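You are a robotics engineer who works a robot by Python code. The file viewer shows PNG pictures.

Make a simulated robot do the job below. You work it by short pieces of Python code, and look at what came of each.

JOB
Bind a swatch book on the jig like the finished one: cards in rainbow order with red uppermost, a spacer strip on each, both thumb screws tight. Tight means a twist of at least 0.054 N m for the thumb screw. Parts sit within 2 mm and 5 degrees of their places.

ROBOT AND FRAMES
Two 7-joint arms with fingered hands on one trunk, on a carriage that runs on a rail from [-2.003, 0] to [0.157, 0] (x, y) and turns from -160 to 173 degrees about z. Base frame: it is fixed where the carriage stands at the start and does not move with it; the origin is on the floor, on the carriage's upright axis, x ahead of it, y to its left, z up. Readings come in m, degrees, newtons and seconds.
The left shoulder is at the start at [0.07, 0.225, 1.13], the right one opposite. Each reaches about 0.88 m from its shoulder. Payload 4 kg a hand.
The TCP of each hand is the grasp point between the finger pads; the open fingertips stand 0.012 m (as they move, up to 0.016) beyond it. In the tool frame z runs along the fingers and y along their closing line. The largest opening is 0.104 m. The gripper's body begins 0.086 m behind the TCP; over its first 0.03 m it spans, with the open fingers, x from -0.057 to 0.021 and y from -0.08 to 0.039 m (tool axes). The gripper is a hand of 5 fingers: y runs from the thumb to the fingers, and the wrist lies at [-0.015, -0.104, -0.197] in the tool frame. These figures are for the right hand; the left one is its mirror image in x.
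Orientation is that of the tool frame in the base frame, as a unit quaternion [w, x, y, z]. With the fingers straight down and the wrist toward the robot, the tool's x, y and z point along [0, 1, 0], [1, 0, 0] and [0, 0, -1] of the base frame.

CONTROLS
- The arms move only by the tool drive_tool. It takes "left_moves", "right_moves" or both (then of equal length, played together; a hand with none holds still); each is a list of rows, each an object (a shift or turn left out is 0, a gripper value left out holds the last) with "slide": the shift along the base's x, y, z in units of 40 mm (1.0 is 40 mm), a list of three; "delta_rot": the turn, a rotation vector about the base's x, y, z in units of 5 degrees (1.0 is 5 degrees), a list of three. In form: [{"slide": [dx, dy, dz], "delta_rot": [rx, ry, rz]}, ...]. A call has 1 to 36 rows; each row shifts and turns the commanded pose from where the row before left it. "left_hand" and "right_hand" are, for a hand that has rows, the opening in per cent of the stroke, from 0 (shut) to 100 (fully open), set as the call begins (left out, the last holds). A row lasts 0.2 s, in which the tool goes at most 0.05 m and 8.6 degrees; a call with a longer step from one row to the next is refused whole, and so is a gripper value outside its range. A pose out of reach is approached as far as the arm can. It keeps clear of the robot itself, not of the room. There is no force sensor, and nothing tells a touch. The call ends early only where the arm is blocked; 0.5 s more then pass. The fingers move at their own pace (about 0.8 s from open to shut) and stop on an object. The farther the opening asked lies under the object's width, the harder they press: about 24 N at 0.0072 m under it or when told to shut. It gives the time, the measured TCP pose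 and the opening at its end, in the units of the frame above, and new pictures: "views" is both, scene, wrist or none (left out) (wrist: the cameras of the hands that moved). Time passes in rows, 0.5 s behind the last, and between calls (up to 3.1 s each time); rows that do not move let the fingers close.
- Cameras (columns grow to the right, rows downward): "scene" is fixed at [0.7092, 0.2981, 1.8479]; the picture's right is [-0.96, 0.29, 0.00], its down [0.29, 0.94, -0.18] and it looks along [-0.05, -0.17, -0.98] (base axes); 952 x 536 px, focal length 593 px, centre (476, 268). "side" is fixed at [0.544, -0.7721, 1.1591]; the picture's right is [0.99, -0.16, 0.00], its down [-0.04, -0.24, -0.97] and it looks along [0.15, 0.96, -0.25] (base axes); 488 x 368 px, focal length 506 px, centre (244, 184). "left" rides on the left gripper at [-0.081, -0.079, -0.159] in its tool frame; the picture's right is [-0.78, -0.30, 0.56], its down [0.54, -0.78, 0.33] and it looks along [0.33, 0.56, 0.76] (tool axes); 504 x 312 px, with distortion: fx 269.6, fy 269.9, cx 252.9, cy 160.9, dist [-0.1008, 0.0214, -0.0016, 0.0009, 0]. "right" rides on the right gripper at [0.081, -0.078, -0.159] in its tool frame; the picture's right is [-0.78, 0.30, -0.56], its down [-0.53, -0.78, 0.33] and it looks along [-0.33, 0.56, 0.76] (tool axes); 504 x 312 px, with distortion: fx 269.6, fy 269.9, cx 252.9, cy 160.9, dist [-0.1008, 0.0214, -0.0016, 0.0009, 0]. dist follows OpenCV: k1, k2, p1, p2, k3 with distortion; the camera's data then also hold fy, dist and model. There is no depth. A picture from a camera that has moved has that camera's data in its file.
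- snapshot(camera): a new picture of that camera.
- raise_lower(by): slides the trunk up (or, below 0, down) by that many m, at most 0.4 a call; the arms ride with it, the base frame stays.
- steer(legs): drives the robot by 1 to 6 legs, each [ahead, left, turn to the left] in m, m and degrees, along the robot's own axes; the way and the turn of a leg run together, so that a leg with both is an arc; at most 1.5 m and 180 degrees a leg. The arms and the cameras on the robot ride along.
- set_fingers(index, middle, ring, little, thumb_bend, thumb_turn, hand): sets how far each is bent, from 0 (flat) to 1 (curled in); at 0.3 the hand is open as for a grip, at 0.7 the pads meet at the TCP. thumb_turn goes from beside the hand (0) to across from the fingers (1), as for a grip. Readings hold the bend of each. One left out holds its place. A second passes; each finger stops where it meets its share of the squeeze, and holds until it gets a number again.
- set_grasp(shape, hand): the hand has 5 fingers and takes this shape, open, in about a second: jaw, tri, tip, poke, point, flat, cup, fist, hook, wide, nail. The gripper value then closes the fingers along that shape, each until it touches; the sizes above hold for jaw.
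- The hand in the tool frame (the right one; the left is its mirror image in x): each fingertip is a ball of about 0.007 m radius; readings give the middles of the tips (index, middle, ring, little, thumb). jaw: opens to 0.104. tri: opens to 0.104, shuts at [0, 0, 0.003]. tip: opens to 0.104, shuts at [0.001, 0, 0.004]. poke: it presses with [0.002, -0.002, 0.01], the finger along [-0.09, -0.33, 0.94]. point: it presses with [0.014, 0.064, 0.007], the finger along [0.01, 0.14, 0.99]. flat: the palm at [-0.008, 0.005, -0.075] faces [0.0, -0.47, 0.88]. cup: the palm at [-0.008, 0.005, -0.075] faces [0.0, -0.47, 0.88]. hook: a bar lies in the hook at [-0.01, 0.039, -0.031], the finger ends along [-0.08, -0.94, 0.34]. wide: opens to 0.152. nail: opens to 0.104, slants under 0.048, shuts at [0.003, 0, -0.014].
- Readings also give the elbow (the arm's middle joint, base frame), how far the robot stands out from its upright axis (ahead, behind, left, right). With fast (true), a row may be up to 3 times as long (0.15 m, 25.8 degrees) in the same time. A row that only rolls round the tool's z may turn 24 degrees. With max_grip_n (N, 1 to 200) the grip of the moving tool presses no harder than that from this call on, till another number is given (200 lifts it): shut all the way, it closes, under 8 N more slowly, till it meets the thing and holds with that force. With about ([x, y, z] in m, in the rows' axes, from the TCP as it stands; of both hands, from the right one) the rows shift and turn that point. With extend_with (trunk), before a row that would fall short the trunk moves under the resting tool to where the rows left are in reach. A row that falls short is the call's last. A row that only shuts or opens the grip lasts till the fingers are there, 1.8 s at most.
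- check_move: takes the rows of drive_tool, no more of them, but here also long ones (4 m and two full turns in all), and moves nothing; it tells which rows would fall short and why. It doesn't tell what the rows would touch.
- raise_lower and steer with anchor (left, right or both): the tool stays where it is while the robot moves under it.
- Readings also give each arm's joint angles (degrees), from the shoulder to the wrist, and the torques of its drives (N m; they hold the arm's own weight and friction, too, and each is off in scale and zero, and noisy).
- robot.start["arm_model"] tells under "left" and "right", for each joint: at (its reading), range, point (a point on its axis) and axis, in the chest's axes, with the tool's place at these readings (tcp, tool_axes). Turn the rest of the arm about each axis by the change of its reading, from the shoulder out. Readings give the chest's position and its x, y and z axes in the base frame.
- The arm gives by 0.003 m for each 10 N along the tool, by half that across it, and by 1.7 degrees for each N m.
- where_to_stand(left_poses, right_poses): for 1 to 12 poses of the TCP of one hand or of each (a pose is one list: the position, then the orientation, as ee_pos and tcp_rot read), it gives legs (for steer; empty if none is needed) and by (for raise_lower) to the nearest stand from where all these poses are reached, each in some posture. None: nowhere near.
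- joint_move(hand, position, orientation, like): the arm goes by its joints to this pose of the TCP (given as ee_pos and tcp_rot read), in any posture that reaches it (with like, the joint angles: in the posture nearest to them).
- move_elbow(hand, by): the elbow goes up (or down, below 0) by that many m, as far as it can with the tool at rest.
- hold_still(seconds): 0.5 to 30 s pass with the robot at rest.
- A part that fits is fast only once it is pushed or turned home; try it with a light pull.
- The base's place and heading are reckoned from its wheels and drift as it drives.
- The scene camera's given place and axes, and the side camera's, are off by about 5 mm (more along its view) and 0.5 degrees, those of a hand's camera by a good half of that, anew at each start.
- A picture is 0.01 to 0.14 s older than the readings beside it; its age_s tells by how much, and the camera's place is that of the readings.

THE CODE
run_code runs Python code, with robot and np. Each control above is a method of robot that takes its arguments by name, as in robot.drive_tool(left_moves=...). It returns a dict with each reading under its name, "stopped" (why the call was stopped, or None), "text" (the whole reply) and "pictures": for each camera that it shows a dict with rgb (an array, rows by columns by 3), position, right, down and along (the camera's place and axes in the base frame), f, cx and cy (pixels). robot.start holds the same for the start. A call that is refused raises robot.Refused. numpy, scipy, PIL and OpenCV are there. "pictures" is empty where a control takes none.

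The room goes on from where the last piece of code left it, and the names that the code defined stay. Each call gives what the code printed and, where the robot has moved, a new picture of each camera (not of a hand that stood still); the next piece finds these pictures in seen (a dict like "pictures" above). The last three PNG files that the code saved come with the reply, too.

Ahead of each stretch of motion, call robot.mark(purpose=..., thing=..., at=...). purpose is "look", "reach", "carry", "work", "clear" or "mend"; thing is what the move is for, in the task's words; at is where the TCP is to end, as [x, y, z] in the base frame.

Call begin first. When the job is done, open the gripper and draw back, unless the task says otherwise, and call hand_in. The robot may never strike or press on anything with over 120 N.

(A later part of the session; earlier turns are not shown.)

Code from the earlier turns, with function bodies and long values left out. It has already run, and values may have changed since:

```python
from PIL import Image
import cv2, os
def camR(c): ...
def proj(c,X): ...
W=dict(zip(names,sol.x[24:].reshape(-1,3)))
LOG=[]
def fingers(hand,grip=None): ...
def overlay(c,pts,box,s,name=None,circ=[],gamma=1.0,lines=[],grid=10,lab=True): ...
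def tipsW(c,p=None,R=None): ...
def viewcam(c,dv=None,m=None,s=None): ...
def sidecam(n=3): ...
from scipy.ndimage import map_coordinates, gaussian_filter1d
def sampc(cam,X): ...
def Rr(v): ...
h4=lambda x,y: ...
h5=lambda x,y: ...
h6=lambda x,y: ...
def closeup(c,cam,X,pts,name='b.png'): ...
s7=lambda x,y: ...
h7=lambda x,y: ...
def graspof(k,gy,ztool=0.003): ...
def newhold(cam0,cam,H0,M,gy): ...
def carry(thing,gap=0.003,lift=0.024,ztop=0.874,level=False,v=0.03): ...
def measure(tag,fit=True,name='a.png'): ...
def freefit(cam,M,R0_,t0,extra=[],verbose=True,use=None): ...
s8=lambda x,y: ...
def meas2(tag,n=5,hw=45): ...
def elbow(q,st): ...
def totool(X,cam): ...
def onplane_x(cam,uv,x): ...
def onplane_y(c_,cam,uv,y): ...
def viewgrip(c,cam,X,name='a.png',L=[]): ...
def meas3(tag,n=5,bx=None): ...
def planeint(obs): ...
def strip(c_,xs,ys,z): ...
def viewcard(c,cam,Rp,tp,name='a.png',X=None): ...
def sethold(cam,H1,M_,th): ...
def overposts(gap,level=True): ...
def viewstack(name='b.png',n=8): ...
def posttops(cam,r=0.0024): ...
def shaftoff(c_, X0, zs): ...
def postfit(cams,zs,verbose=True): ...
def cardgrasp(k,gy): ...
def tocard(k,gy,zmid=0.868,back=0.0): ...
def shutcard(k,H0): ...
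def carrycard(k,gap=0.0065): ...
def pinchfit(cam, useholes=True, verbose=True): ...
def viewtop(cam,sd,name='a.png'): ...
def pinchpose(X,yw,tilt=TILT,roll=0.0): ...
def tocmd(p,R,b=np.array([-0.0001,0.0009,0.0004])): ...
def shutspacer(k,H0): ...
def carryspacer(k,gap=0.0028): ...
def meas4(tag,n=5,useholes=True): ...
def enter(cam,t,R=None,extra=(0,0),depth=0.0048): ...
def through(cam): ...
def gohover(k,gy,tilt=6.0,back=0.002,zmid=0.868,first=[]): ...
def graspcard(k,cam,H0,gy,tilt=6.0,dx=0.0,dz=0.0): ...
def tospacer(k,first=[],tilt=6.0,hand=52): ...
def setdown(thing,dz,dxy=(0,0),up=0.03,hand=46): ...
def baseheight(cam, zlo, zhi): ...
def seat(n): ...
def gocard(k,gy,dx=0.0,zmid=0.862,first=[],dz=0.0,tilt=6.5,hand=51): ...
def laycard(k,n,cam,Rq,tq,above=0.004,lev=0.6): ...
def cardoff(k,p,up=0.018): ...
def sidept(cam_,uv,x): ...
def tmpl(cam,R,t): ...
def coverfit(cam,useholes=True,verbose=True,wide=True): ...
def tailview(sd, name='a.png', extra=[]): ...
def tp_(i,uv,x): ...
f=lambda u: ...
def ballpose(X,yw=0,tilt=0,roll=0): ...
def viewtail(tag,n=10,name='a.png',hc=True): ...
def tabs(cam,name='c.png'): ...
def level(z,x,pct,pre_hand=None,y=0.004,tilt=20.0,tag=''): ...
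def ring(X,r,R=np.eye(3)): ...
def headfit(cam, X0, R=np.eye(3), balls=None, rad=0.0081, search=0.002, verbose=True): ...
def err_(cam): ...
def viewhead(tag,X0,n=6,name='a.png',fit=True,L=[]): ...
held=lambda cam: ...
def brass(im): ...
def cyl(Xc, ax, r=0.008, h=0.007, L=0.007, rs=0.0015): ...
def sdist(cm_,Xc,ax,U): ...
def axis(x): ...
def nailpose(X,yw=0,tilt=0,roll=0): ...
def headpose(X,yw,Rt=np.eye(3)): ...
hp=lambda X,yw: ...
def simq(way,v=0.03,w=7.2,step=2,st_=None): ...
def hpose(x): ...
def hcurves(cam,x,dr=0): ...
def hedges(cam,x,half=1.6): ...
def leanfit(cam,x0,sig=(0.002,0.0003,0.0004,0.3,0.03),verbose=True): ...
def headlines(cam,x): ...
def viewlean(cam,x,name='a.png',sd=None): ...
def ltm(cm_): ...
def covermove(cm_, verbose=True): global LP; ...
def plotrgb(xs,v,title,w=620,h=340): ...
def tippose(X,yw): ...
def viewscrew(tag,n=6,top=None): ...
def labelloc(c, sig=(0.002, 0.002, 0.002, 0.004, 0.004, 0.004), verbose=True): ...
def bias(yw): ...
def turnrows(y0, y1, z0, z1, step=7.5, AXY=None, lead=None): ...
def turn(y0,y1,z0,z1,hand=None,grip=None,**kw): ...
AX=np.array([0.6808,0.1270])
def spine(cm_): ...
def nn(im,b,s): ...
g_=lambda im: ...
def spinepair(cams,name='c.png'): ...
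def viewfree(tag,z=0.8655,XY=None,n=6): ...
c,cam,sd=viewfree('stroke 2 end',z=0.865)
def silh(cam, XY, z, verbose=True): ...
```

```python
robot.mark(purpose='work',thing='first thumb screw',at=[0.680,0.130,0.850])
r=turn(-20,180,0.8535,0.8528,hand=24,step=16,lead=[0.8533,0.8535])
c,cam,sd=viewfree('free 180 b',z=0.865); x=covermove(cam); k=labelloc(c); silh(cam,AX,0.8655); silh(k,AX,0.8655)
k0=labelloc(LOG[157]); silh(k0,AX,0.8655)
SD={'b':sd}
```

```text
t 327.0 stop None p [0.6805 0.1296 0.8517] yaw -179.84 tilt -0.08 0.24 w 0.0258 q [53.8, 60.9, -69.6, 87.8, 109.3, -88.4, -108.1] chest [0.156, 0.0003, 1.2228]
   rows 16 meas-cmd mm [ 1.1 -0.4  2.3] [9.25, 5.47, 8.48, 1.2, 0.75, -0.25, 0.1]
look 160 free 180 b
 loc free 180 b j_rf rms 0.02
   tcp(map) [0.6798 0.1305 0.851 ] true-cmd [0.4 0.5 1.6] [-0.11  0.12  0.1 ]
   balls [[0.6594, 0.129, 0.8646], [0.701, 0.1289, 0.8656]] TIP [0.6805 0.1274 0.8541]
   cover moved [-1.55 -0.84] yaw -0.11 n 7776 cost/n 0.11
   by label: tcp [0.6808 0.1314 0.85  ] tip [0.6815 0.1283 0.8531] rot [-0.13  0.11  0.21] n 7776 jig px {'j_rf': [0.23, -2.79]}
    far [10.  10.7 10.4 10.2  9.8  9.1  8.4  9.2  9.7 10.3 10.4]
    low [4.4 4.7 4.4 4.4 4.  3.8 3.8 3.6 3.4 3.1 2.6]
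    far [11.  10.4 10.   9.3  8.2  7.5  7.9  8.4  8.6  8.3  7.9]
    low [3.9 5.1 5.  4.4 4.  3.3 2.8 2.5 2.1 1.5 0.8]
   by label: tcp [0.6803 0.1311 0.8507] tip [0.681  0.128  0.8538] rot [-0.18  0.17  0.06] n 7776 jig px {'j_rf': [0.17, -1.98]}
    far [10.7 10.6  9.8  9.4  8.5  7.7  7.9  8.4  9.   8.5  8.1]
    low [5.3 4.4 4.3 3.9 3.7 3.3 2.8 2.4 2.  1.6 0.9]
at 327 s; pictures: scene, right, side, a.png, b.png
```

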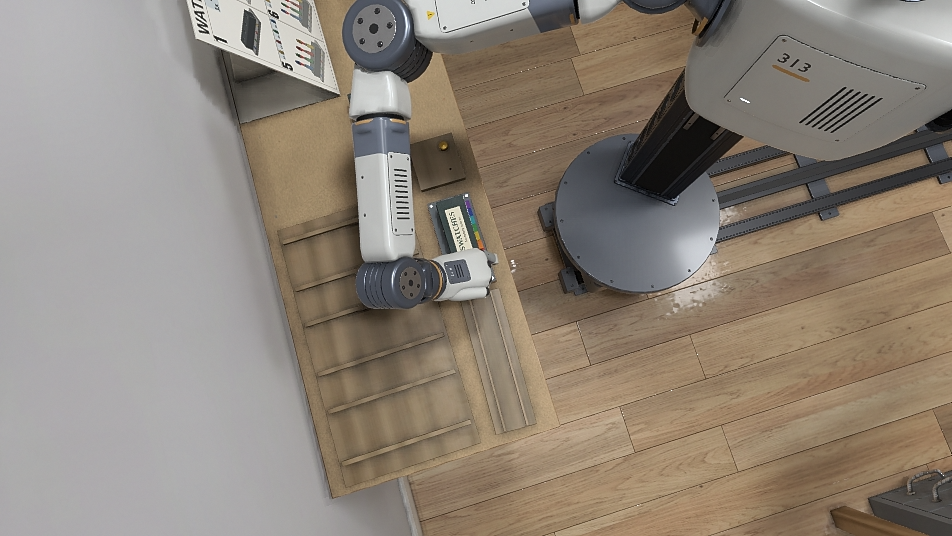

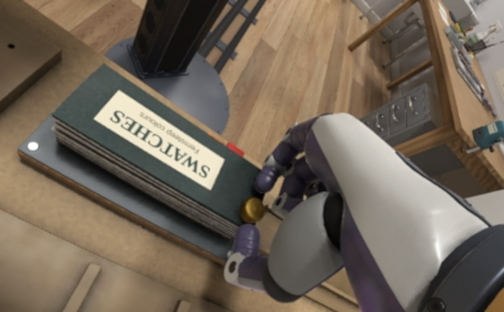

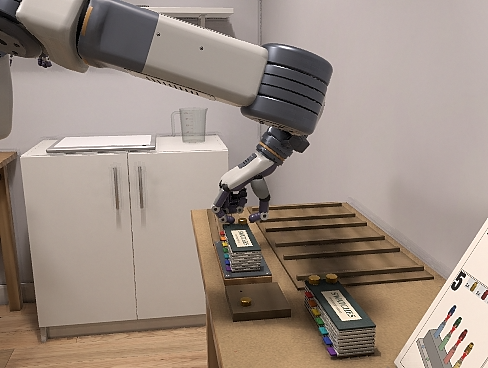

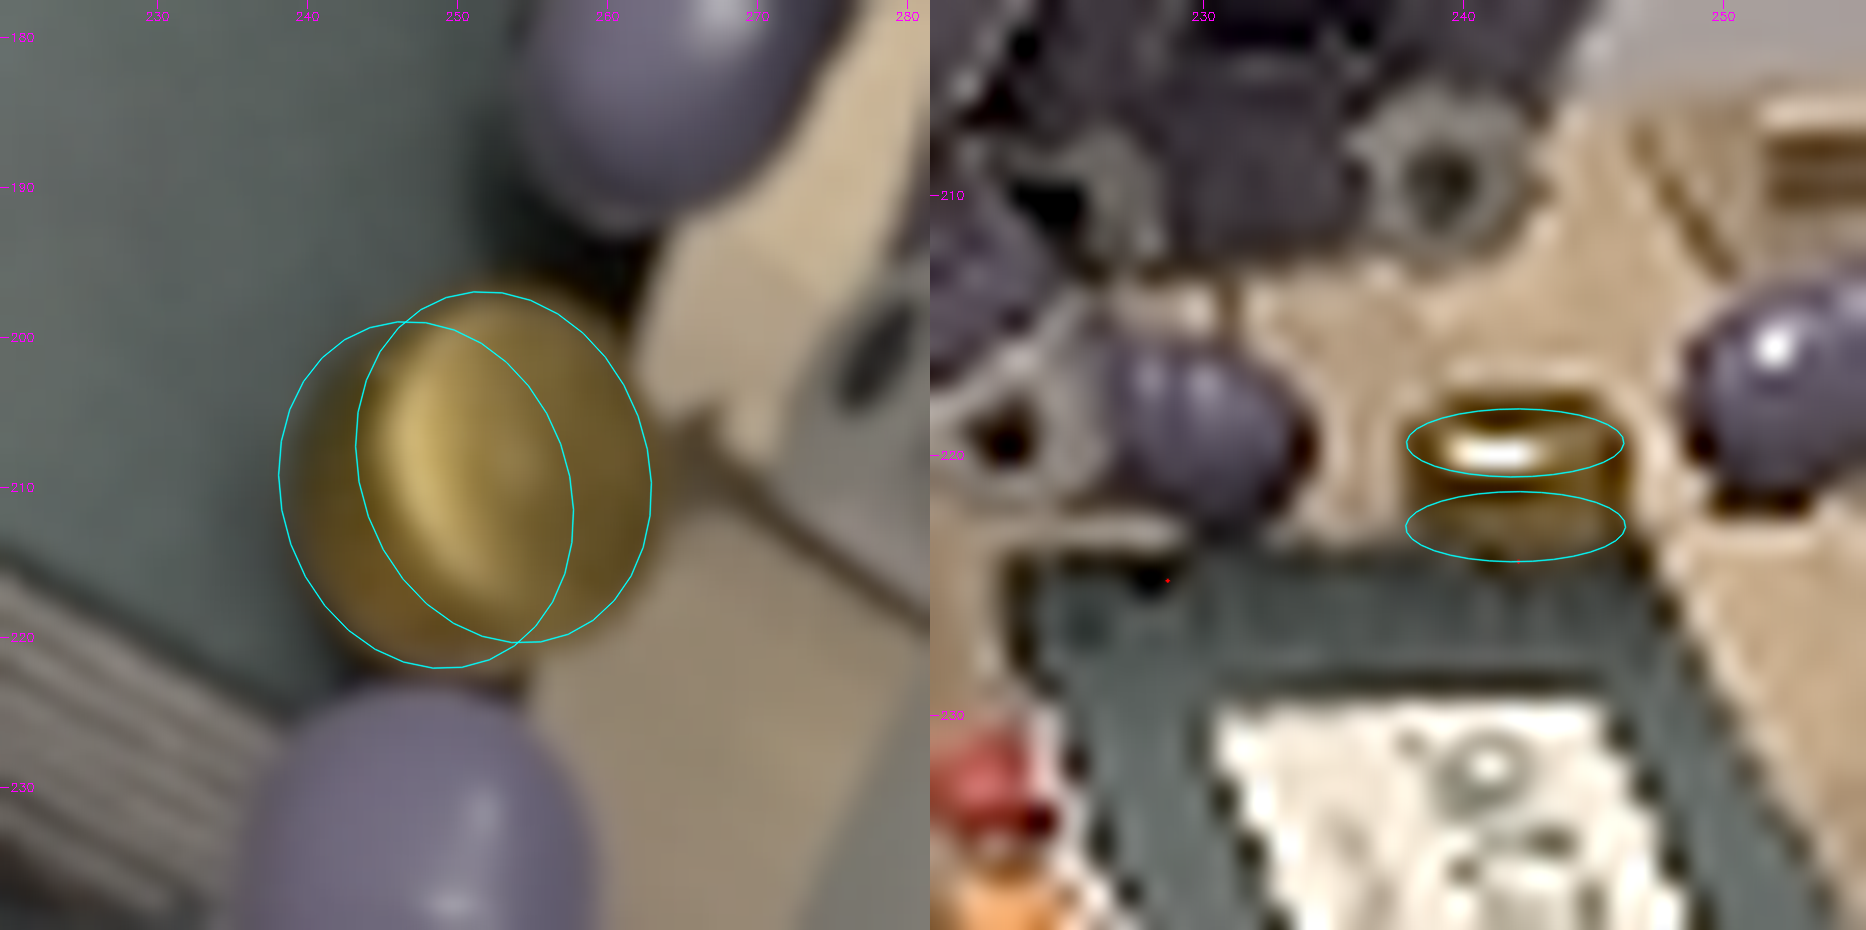

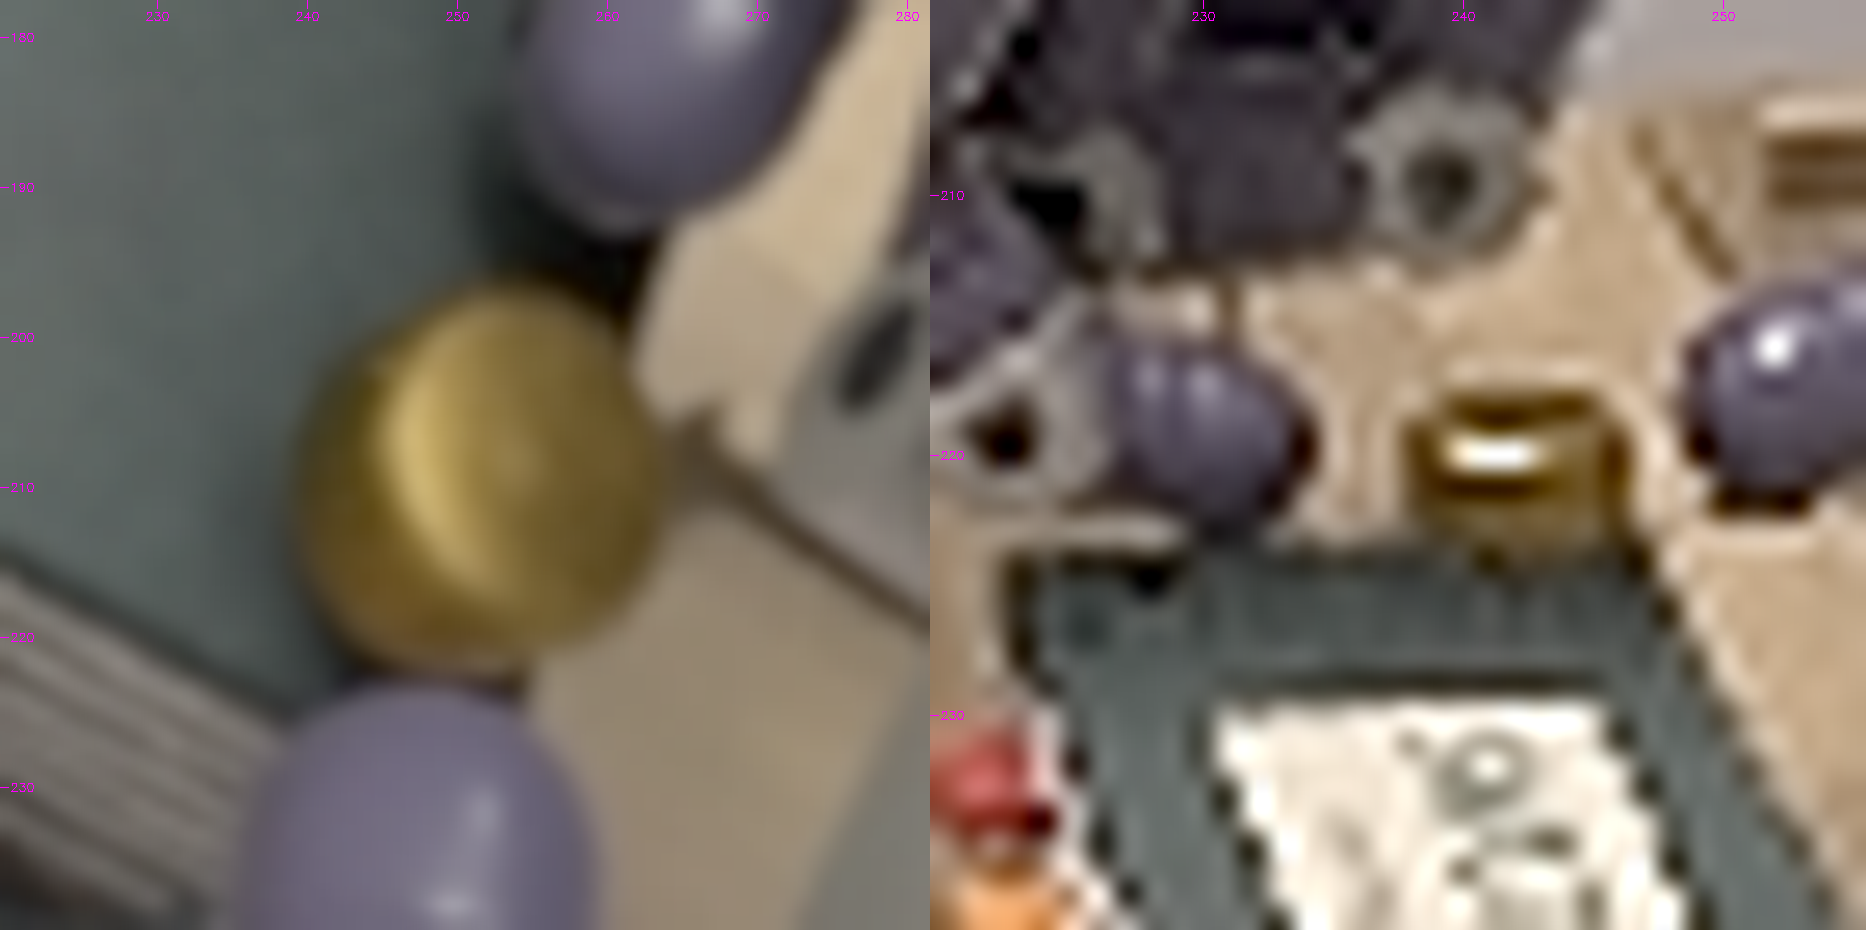

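```python
sd=sidecam(12)
a=overlay(sd,{},(296,264,352,304),17,None,gamma=0.7); b=overlay(sd,{},(214,204,270,244),17,None,gamma=0.7)
Image.fromarray(np.hstack([a,b])[:,:1900]).save('a.png')
a=overlay(sd,{},(296,264,386,364),10,None,gamma=0.7); b=overlay(sd,{},(205,200,295,300),10,None,gamma=0.7)
Image.fromarray(np.hstack([a,b])[:,:1900]).save('b.png')
S_=np.array([0.765,-0.12,0.85])
for i,l in enumerate(LOG):
    try:
        k=viewcam(l); d=S_-k['position']; u=proj(k,S_)[0]; Rc_=k['R'] if 'R' in k else camR(k)
        if d@Rc_[:,2]>0.05 and 10<u[0]<494 and 10<u[1]<302 and np.linalg.norm(d)<0.40: print(i,l['tag'],np.round(u),'dist %.2f elev %.0f'%(np.linalg.norm(d),np.degrees(np.arcsin(-d[2]/np.linalg.norm(d)))))
    except Exception as e: pass
print([k for k in W])
```

```text
2 over postA [315. 141.] dist 0.33 elev 36
3 at postA [352. 120.] dist 0.30 elev 28
4 postA pinched [352. 120.] dist 0.30 elev 28
9 over postB [ 60. 277.] dist 0.19 elev 88
10 at postB [ 54. 276.] dist 0.14 elev 88
11 postB pinched [ 54. 275.] dist 0.14 elev 88
21 back over posts [390. 218.] dist 0.36 elev 29
22 back near posts [392. 218.] dist 0.36 elev 28
23 back on tips [397. 218.] dist 0.36 elev 27
24 back low [417. 214.] dist 0.35 elev 24
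25 back released [417. 214.] dist 0.35 elev 24
43 violet card over posts [388. 215.] dist 0.37 elev 29
44 violet check [388. 215.] dist 0.36 elev 29
45 violet levelled [385. 212.] dist 0.37 elev 31
46 violet on tips [385. 212.] dist 0.37 elev 31
47 violet entered [399. 211.] dist 0.36 elev 31
48 violet low [418. 212.] dist 0.35 elev 28
56 s1 entered [430. 232.] dist 0.40 elev 23
61 blue over posts [393. 212.] dist 0.36 elev 27
62 blue entered [401. 211.] dist 0.35 elev 26
67 s2 entered [429. 232.] dist 0.40 elev 23
72 cyan over posts [395. 213.] dist 0.36 elev 28
73 cyan entered [401. 211.] dist 0.36 elev 27
74 cyan placed [411. 208.] dist 0.35 elev 28
77 s3 over posts [437. 229.] dist 0.40 elev 25
78 s3 entered [446. 228.] dist 0.39 elev 24
79 spacer strip placed [432. 231.] dist 0.40 elev 26
82 green over posts [413. 212.] dist 0.35 elev 29
83 green entered [421. 209.] dist 0.35 elev 27
84 green placed [420. 212.] dist 0.35 elev 28
87 s4 over posts [441. 231.] dist 0.39 elev 25
88 s4 entered [449. 229.] dist 0.39 elev 24
89 spacer strip placed [435. 233.] dist 0.40 elev 26
93 yellow over posts [400. 203.] dist 0.34 elev 31
94 yellow entered [415. 203.] dist 0.33 elev 30
95 yellow placed [408. 206.] dist 0.33 elev 31
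98 s5 over posts [442. 226.] dist 0.39 elev 25
99 s5 entered [449. 225.] dist 0.39 elev 24
100 spacer strip placed [435. 229.] dist 0.40 elev 26
103 orange over posts [412. 207.] dist 0.35 elev 29
104 orange low [431. 200.] dist 0.34 elev 29
105 orange placed [416. 205.] dist 0.35 elev 31
108 s6 over posts [443. 224.] dist 0.40 elev 25
109 s6 entered [450. 223.] dist 0.39 elev 24
110 spacer strip placed [435. 227.] dist 0.40 elev 27
113 red over posts [409. 212.] dist 0.35 elev 29
114 red low [422. 206.] dist 0.35 elev 28
115 red placed [407. 209.] dist 0.36 elev 31
120 s0 over posts [437. 231.] dist 0.40 elev 25
121 s0 entered [441. 231.] dist 0.39 elev 24
122 s0 entered 2 [478. 220.] dist 0.38 elev 27
128 front over posts [421. 209.] dist 0.35 elev 31
129 front entered [428. 205.] dist 0.34 elev 30
130 front placed [405. 213.] dist 0.36 elev 34
131 above tail [401. 163.] dist 0.28 elev 37
132 level 1 [414. 155.] dist 0.27 elev 34
133 level 1 shut [414. 154.] dist 0.28 elev 34
134 level 2 [409. 161.] dist 0.28 elev 36
135 level shut 2 [409. 161.] dist 0.28 elev 36
136 hover scr1 [364. 215.] dist 0.28 elev 33
137 at scr1 [378. 213.] dist 0.27 elev 31
138 scr1 gripped [379. 213.] dist 0.27 elev 30
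139 scr1 up 5 [373. 213.] dist 0.27 elev 31
140 scr1 tipped [373. 213.] dist 0.27 elev 31
141 scr1 let go [373. 213.] dist 0.27 elev 31
142 nail over scr1 [390. 209.] dist 0.27 elev 28
143 nails on block [396. 207.] dist 0.26 elev 27
144 scr1 nail gripped [396. 207.] dist 0.26 elev 27
145 scr1 up 4 [392. 208.] dist 0.26 elev 28
146 scr1 up 17 [380. 213.] dist 0.27 elev 30
['back_f', 'back_n', 'blue_f', 'blue_n', 'cyan_f', 'cyan_n', 'front_f', 'green_f', 'green_n', 'j_lf', 'j_ln', 'j_rf', 'j_rn', 'mscr_f', 'mscr_n', 'orange_f', 'orange_n', 'pk_f', 'pk_n', 'postA_bot', 'postA_top', 'postB_bot', 'postB_top', 'red_f', 'red_n', 's0_f', 's0_n', 's1_f', 's1_n', 's2_f', 's2_n', 's3_f', 's3_n', 's4_f', 's4_n', 's5_f', 's5_n', 's6_f', 's6_n', 'scr1', 'scr2', 'violet_f', 'violet_n', 'yellow_f', 'yellow_n', 'Pn', 'Pf', 'front_n']
at 327 s; pictures: a.png, b.png
```

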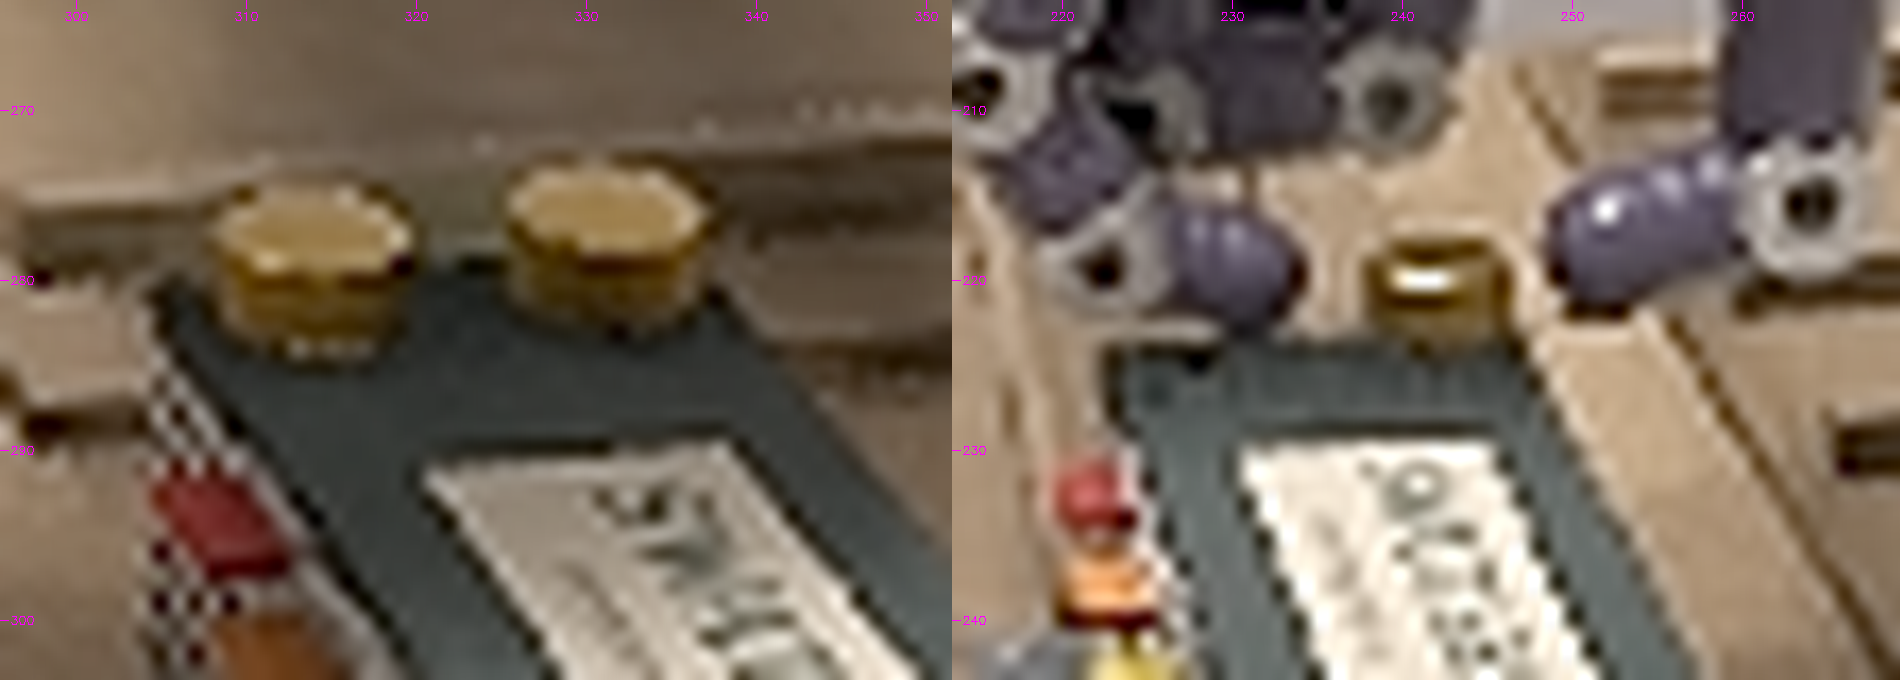

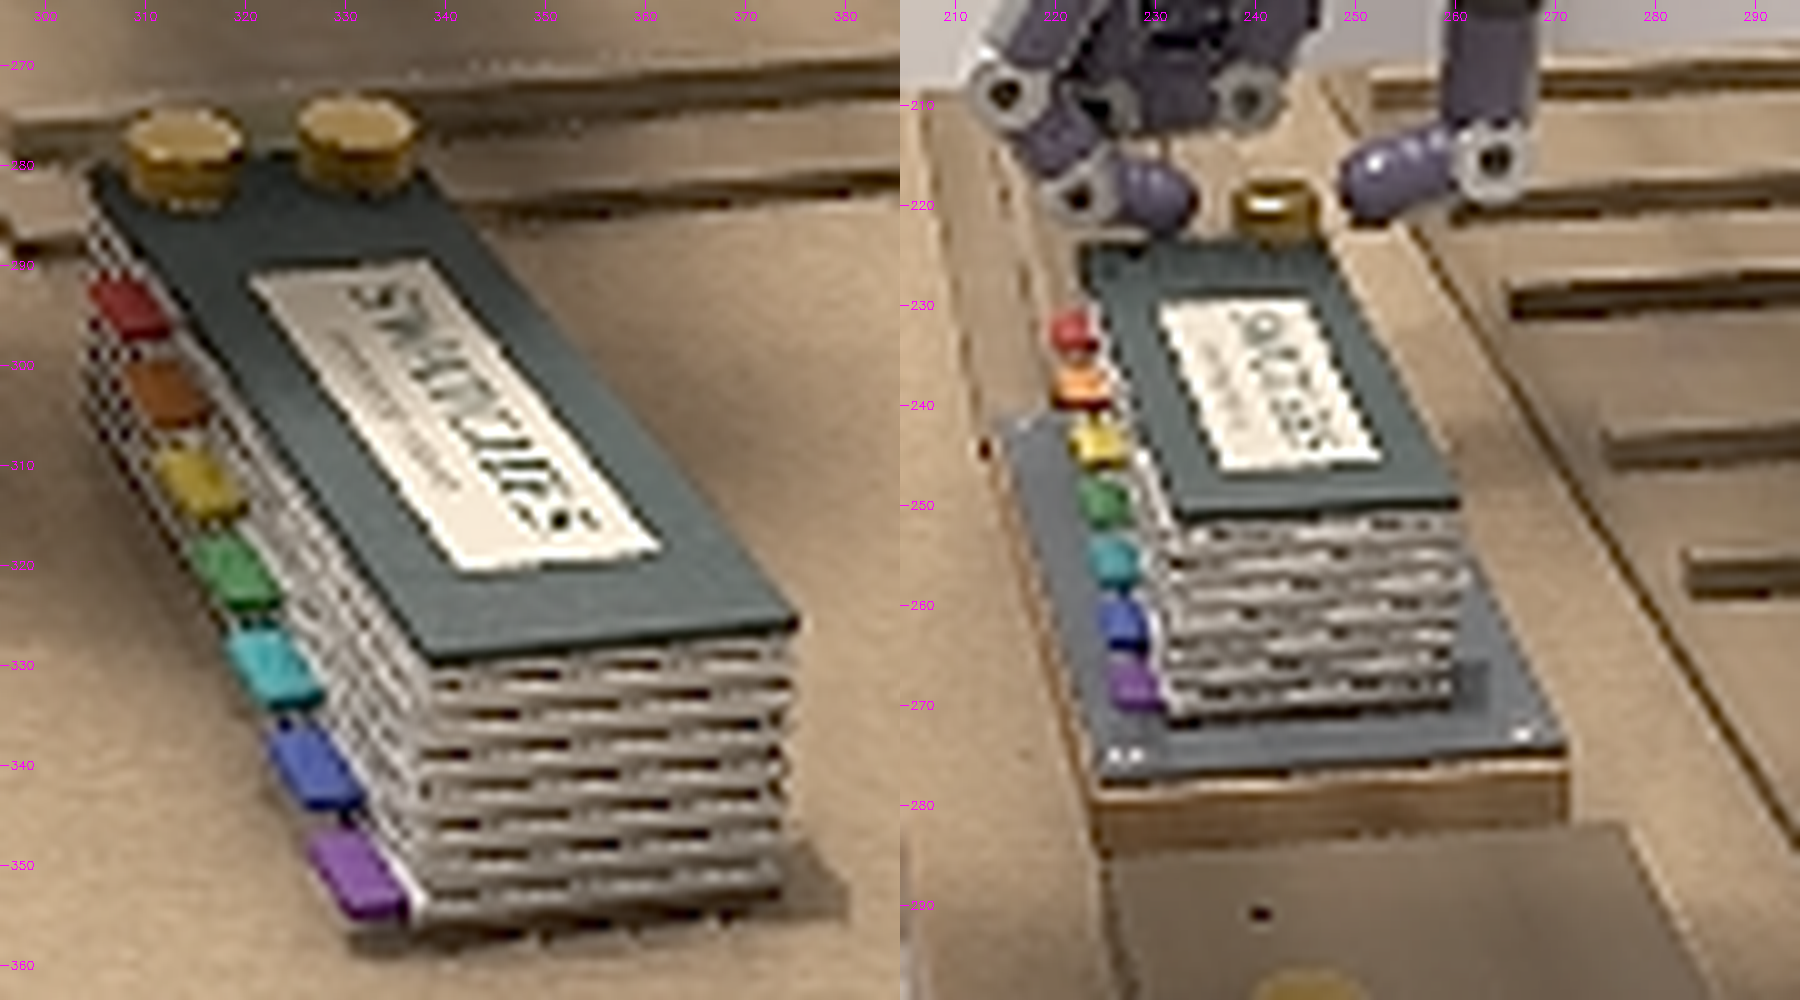

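```python
print(W['mscr_f'],W['mscr_n'],W['scr2'],W['pk_f'],W['pk_n'])
ims=[]
for i in (10,9,143,131,3,24):
    k=viewcam(LOG[i]); X=(W['mscr_f']+W['mscr_n'])/2; u=proj(k,X)[0]; d=np.linalg.norm(X-k['position']); h=int(0.035*270/d)
    im=overlay(k,{},(int(u[0])-h,int(u[1])-h,int(u[0])+h,int(u[1])+h),max(1,int(310/h)),None,gamma=0.7); ims.append(cv2.resize(im,(620,620),interpolation=cv2.INTER_CUBIC))
Image.fromarray(np.vstack([np.hstack(ims[:3]),np.hstack(ims[3:])])).save('a.png')
def nnb(c,box,s):
    x0,y0,x1,y1=box; im=np.clip(255*(np.clip(c['rgb'][y0:y1,x0:x1],0,255)/255.)**0.7,0,255).astype(np.uint8); im=cv2.resize(im,None,fx=s,fy=s,interpolation=cv2.INTER_NEAREST).copy()
    for x in range(x0,x1):
        if x%5==0: cv2.putText(im,str(x),((x-x0)*s,12),0,0.35,(255,0,255),1)
    for y in range(y0,y1):
        if y%2==0: cv2.putText(im,str(y),(0,(y-y0)*s+s//2+4),0,0.35,(255,0,255),1)
    return im
Image.fromarray(np.hstack([nnb(sd,(300,268,344,296),24),nnb(sd,(218,210,252,238),24)])).save('b.png')
```

```text
[ 0.7749 -0.1164  0.8507] [ 0.7487 -0.1172  0.8507] [ 0.6485 -0.1115  0.8211] [0.6813 0.1272 0.8154] [0.6551 0.1269 0.8154]
at 327 s; pictures: a.png, b.png
```

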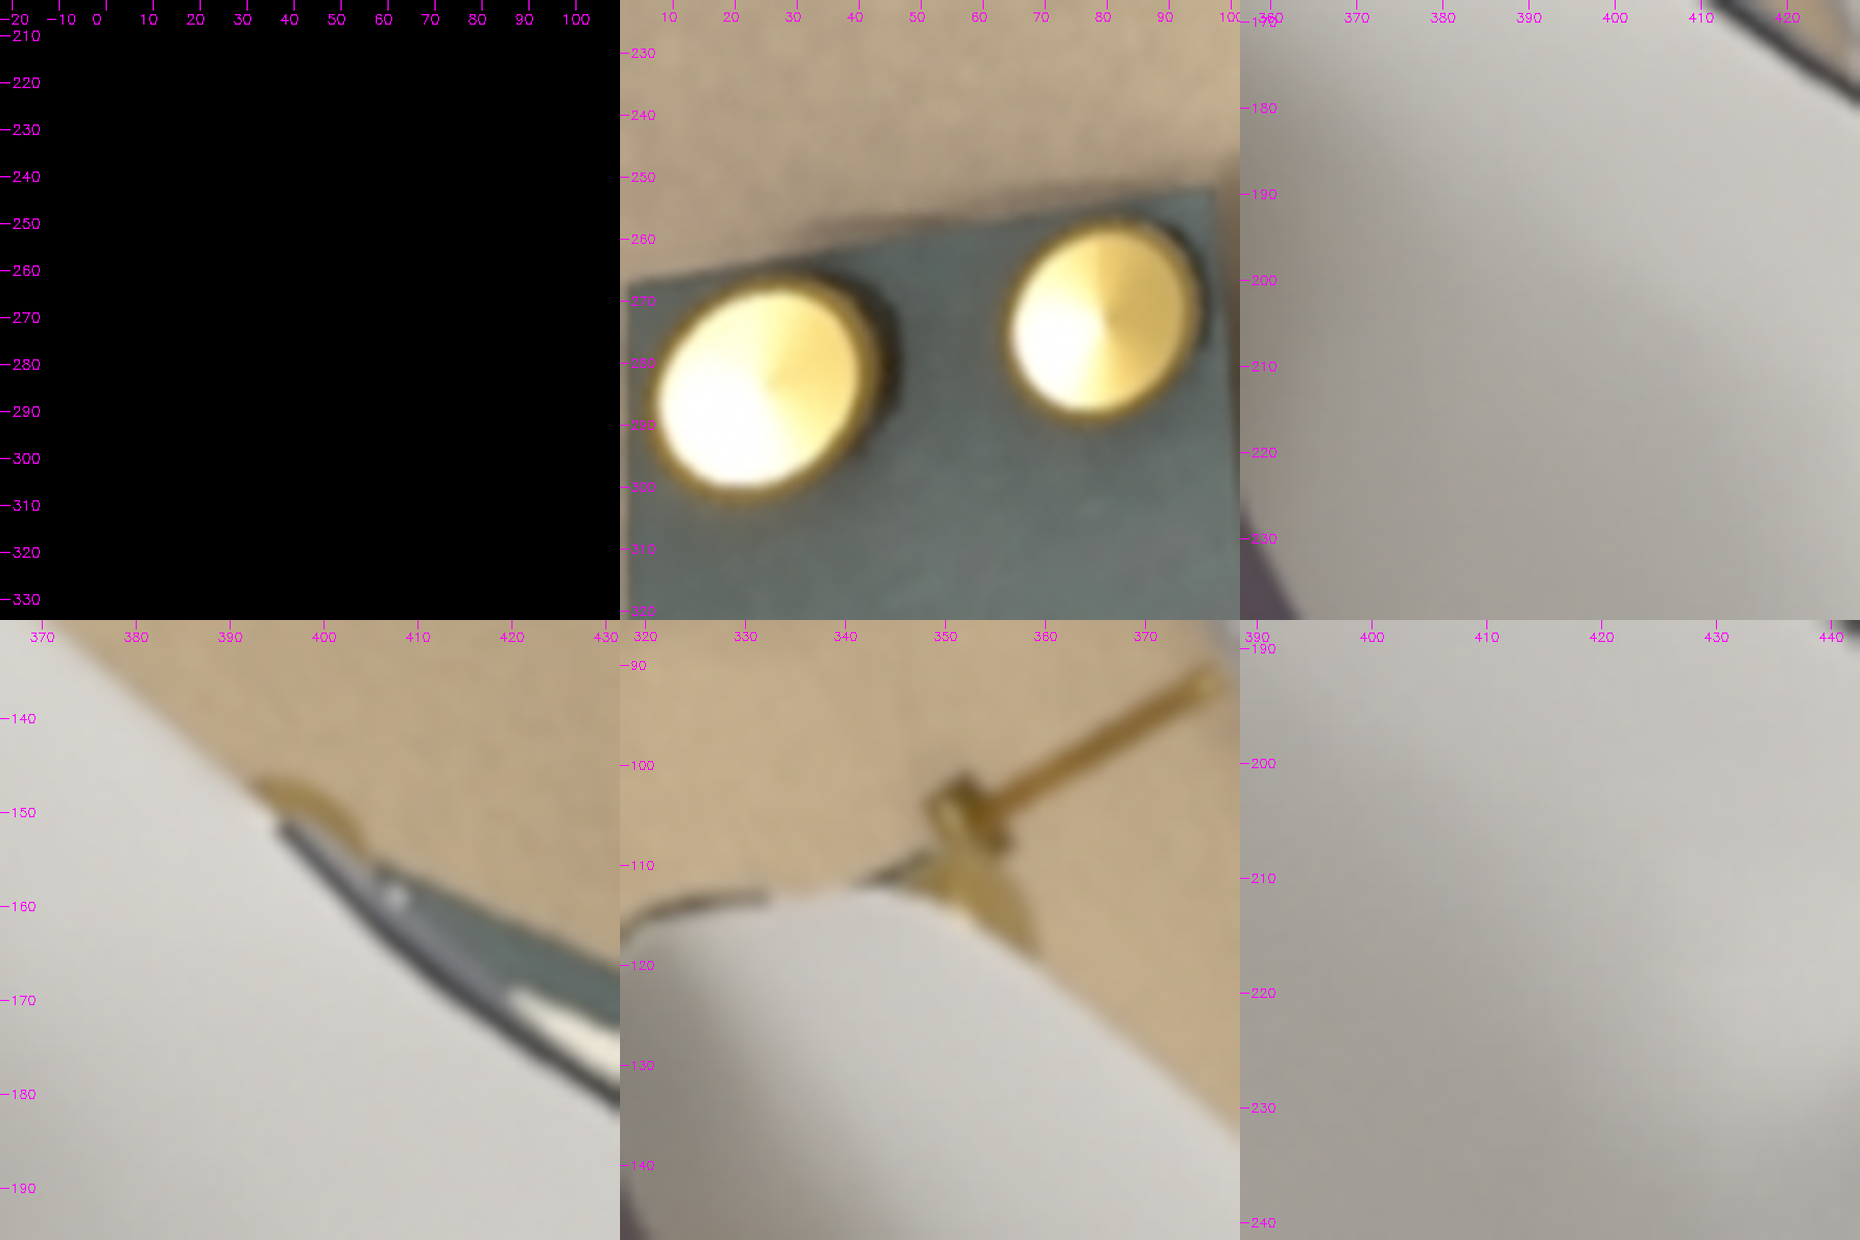

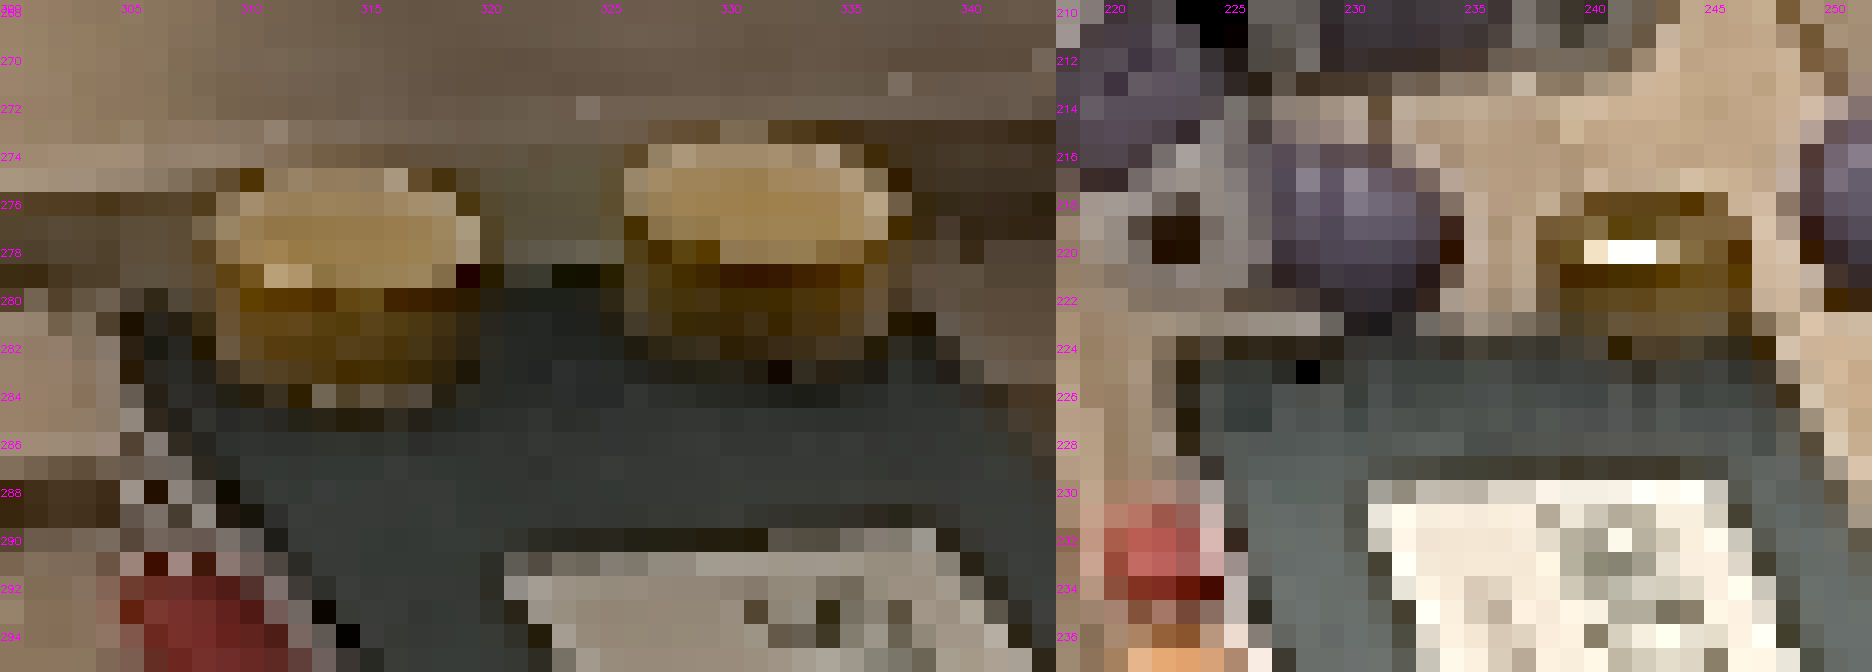

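```python
for i in range(142,161):
    l=LOG[i]; k=viewcam(l); T=np.array(tipsW(l,k['tp'],k['tR']))
    print(i,l['tag'].ljust(18),'cmdz %.4f meas %.4f map %.4f'%(l['cmd_p'][2],l['r']['right_ee_pos'][2],k['tp'][2]),'idx %.4f th %.4f'%(T[0,2],T[4,2]),l['r']['right_joint torques'],l['r']['right_joint angles'])
Image.fromarray(np.hstack([nnb(sd,(232,290,262,312),30),nnb(sd,(218,210,250,232),30)])).save('b.png')
ims=[overlay(viewcam(LOG[i]),{},(228,172,284,228),11,None,gamma=0.6) for i in (142,143,147,148,149,160)]
Image.fromarray(np.vstack([np.hstack(ims[:3]),np.hstack(ims[3:])])).save('a.png')
```

```text
142 nail over scr1     cmdz 0.8144 meas 0.8148 map 0.8143 idx 0.8289 th 0.8296 [1.57, 8.87, 3.67, 1.61, -0.41, -0.36, 0.01] [42.1, 104.3, -108.1, 132.4, -21.8, -36.0, 113.7]
143 nails on block     cmdz 0.8068 meas 0.8074 map 0.8070 idx 0.8217 th 0.8224 [1.75, 8.66, 3.95, 1.27, -0.49, -0.37, 0.08] [42.2, 103.4, -108.9, 131.3, -23.1, -36.1, 114.9]
144 scr1 nail gripped  cmdz 0.8057 meas 0.8067 map 0.8067 idx 0.8200 th 0.8216 [0.82, 8.61, 2.87, 2.02, -0.19, -0.1, 0.0] [42.3, 103.3, -109.0, 131.2, -23.3, -36.1, 115.1]
145 scr1 up 4          cmdz 0.8107 meas 0.8111 map 0.8109 idx 0.8234 th 0.8258 [1.57, 9.19, 3.14, 1.46, -0.56, -0.32, 0.09] [42.1, 104.1, -108.4, 131.7, -22.5, -35.7, 114.3]
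146 scr1 up 17         cmdz 0.8237 meas 0.8235 map 0.8235 idx 0.8359 th 0.8383 [0.54, 9.32, 4.17, 1.76, -0.47, -0.31, 0.07] [41.7, 105.9, -106.2, 133.6, -19.6, -35.2, 111.8]
147 scr1 near post     cmdz 0.8618 meas 0.8633 map 0.8621 idx 0.8745 th 0.8775 [10.82, 5.81, 8.84, 0.51, 0.84, -0.31, 0.13] [53.3, 59.6, -66.2, 87.3, 108.4, -91.1, -106.7]
148 scr1 over post     cmdz 0.8545 meas 0.8554 map 0.8548 idx 0.8667 th 0.8696 [9.59, 7.36, 8.88, 0.65, 0.78, -0.29, 0.01] [47.7, 65.3, -63.4, 91.9, 111.3, -82.6, -114.9]
149 scr1 entered       cmdz 0.8504 meas 0.8516 map 0.8515 idx 0.8639 th 0.8670 [9.58, 5.16, 8.18, 0.6, 0.41, -0.04, -0.06] [51.3, 60.3, -65.8, 87.8, 107.8, -90.2, -107.6]
150 scr1 yaw 90        cmdz 0.8499 meas 0.8521 map 0.8517 idx 0.8641 th 0.8672 [6.0, 10.26, 8.26, 0.64, 0.01, 0.55, -0.05] [36.5, 82.9, -65.9, 115.1, 77.8, -29.7, -9.1]
151 scr1 yaw -20       cmdz 0.8501 meas 0.8516 map 0.8510 idx 0.8651 th 0.8665 [7.16, 5.75, 6.32, 1.17, -0.41, -0.39, 0.06] [33.2, 56.2, -57.4, 122.8, 25.8, -111.9, 122.3]
152 scr1 pull          cmdz 0.8520 meas 0.8527 map 0.8524 idx 0.8651 th 0.8679 [7.48, 6.58, 7.62, 2.25, -0.68, -0.53, 0.16] [33.3, 56.2, -57.4, 122.9, 25.9, -112.0, 122.1]
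153 scr1 pull 2        cmdz 0.8541 meas 0.8566 map 0.8548 idx 0.8679 th 0.8704 [9.09, 6.56, 7.33, 2.14, -0.66, -0.36, 0.12] [33.4, 56.1, -57.2, 123.2, 26.0, -112.5, 122.1]
154 resume             cmdz 0.8541 meas 0.8566 map 0.8548 idx 0.8679 th 0.8704 [9.09, 6.56, 7.33, 2.14, -0.66, -0.36, 0.12] [33.4, 56.1, -57.2, 123.2, 26.0, -112.5, 122.1]
155 unloaded           cmdz 0.8519 meas 0.8553 map 0.8540 idx 0.8673 th 0.8687 [7.36, 7.46, 6.36, 1.53, -0.52, -0.19, 0.02] [33.3, 56.3, -57.1, 122.9, 26.0, -112.0, 121.9]
156 free 180           cmdz 0.8494 meas 0.8512 map 0.8510 idx 0.8637 th 0.8661 [9.63, 5.8, 8.37, 1.39, 0.79, -0.18, 0.08] [51.7, 60.4, -66.6, 87.7, 108.1, -89.6, -107.7]
157 free 180           cmdz 0.8494 meas 0.8512 map 0.8510 idx 0.8637 th 0.8661 [9.63, 5.8, 8.37, 1.39, 0.79, -0.18, 0.08] [51.7, 60.4, -66.6, 87.7, 108.1, -89.6, -107.7]
158 regrip 2           cmdz 0.8494 meas 0.8513 map 0.8507 idx 0.8639 th 0.8655 [10.58, 6.79, 8.89, 1.28, 0.72, -0.3, 0.08] [51.6, 60.5, -66.6, 87.7, 108.2, -89.5, -107.7]
159 stroke 2 end       cmdz 0.8490 meas 0.8515 map 0.8510 idx 0.8641 th 0.8664 [8.22, 6.72, 6.83, 1.53, -0.66, -0.27, -0.02] [34.1, 56.2, -59.0, 122.4, 25.9, -111.8, 123.1]
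160 free 180 b         cmdz 0.8494 meas 0.8517 map 0.8510 idx 0.8646 th 0.8656 [9.25, 5.47, 8.48, 1.2, 0.75, -0.25, 0.1] [53.8, 60.9, -69.6, 87.8, 109.3, -88.4, -108.1]
at 327 s; pictures: b.png, a.png
```

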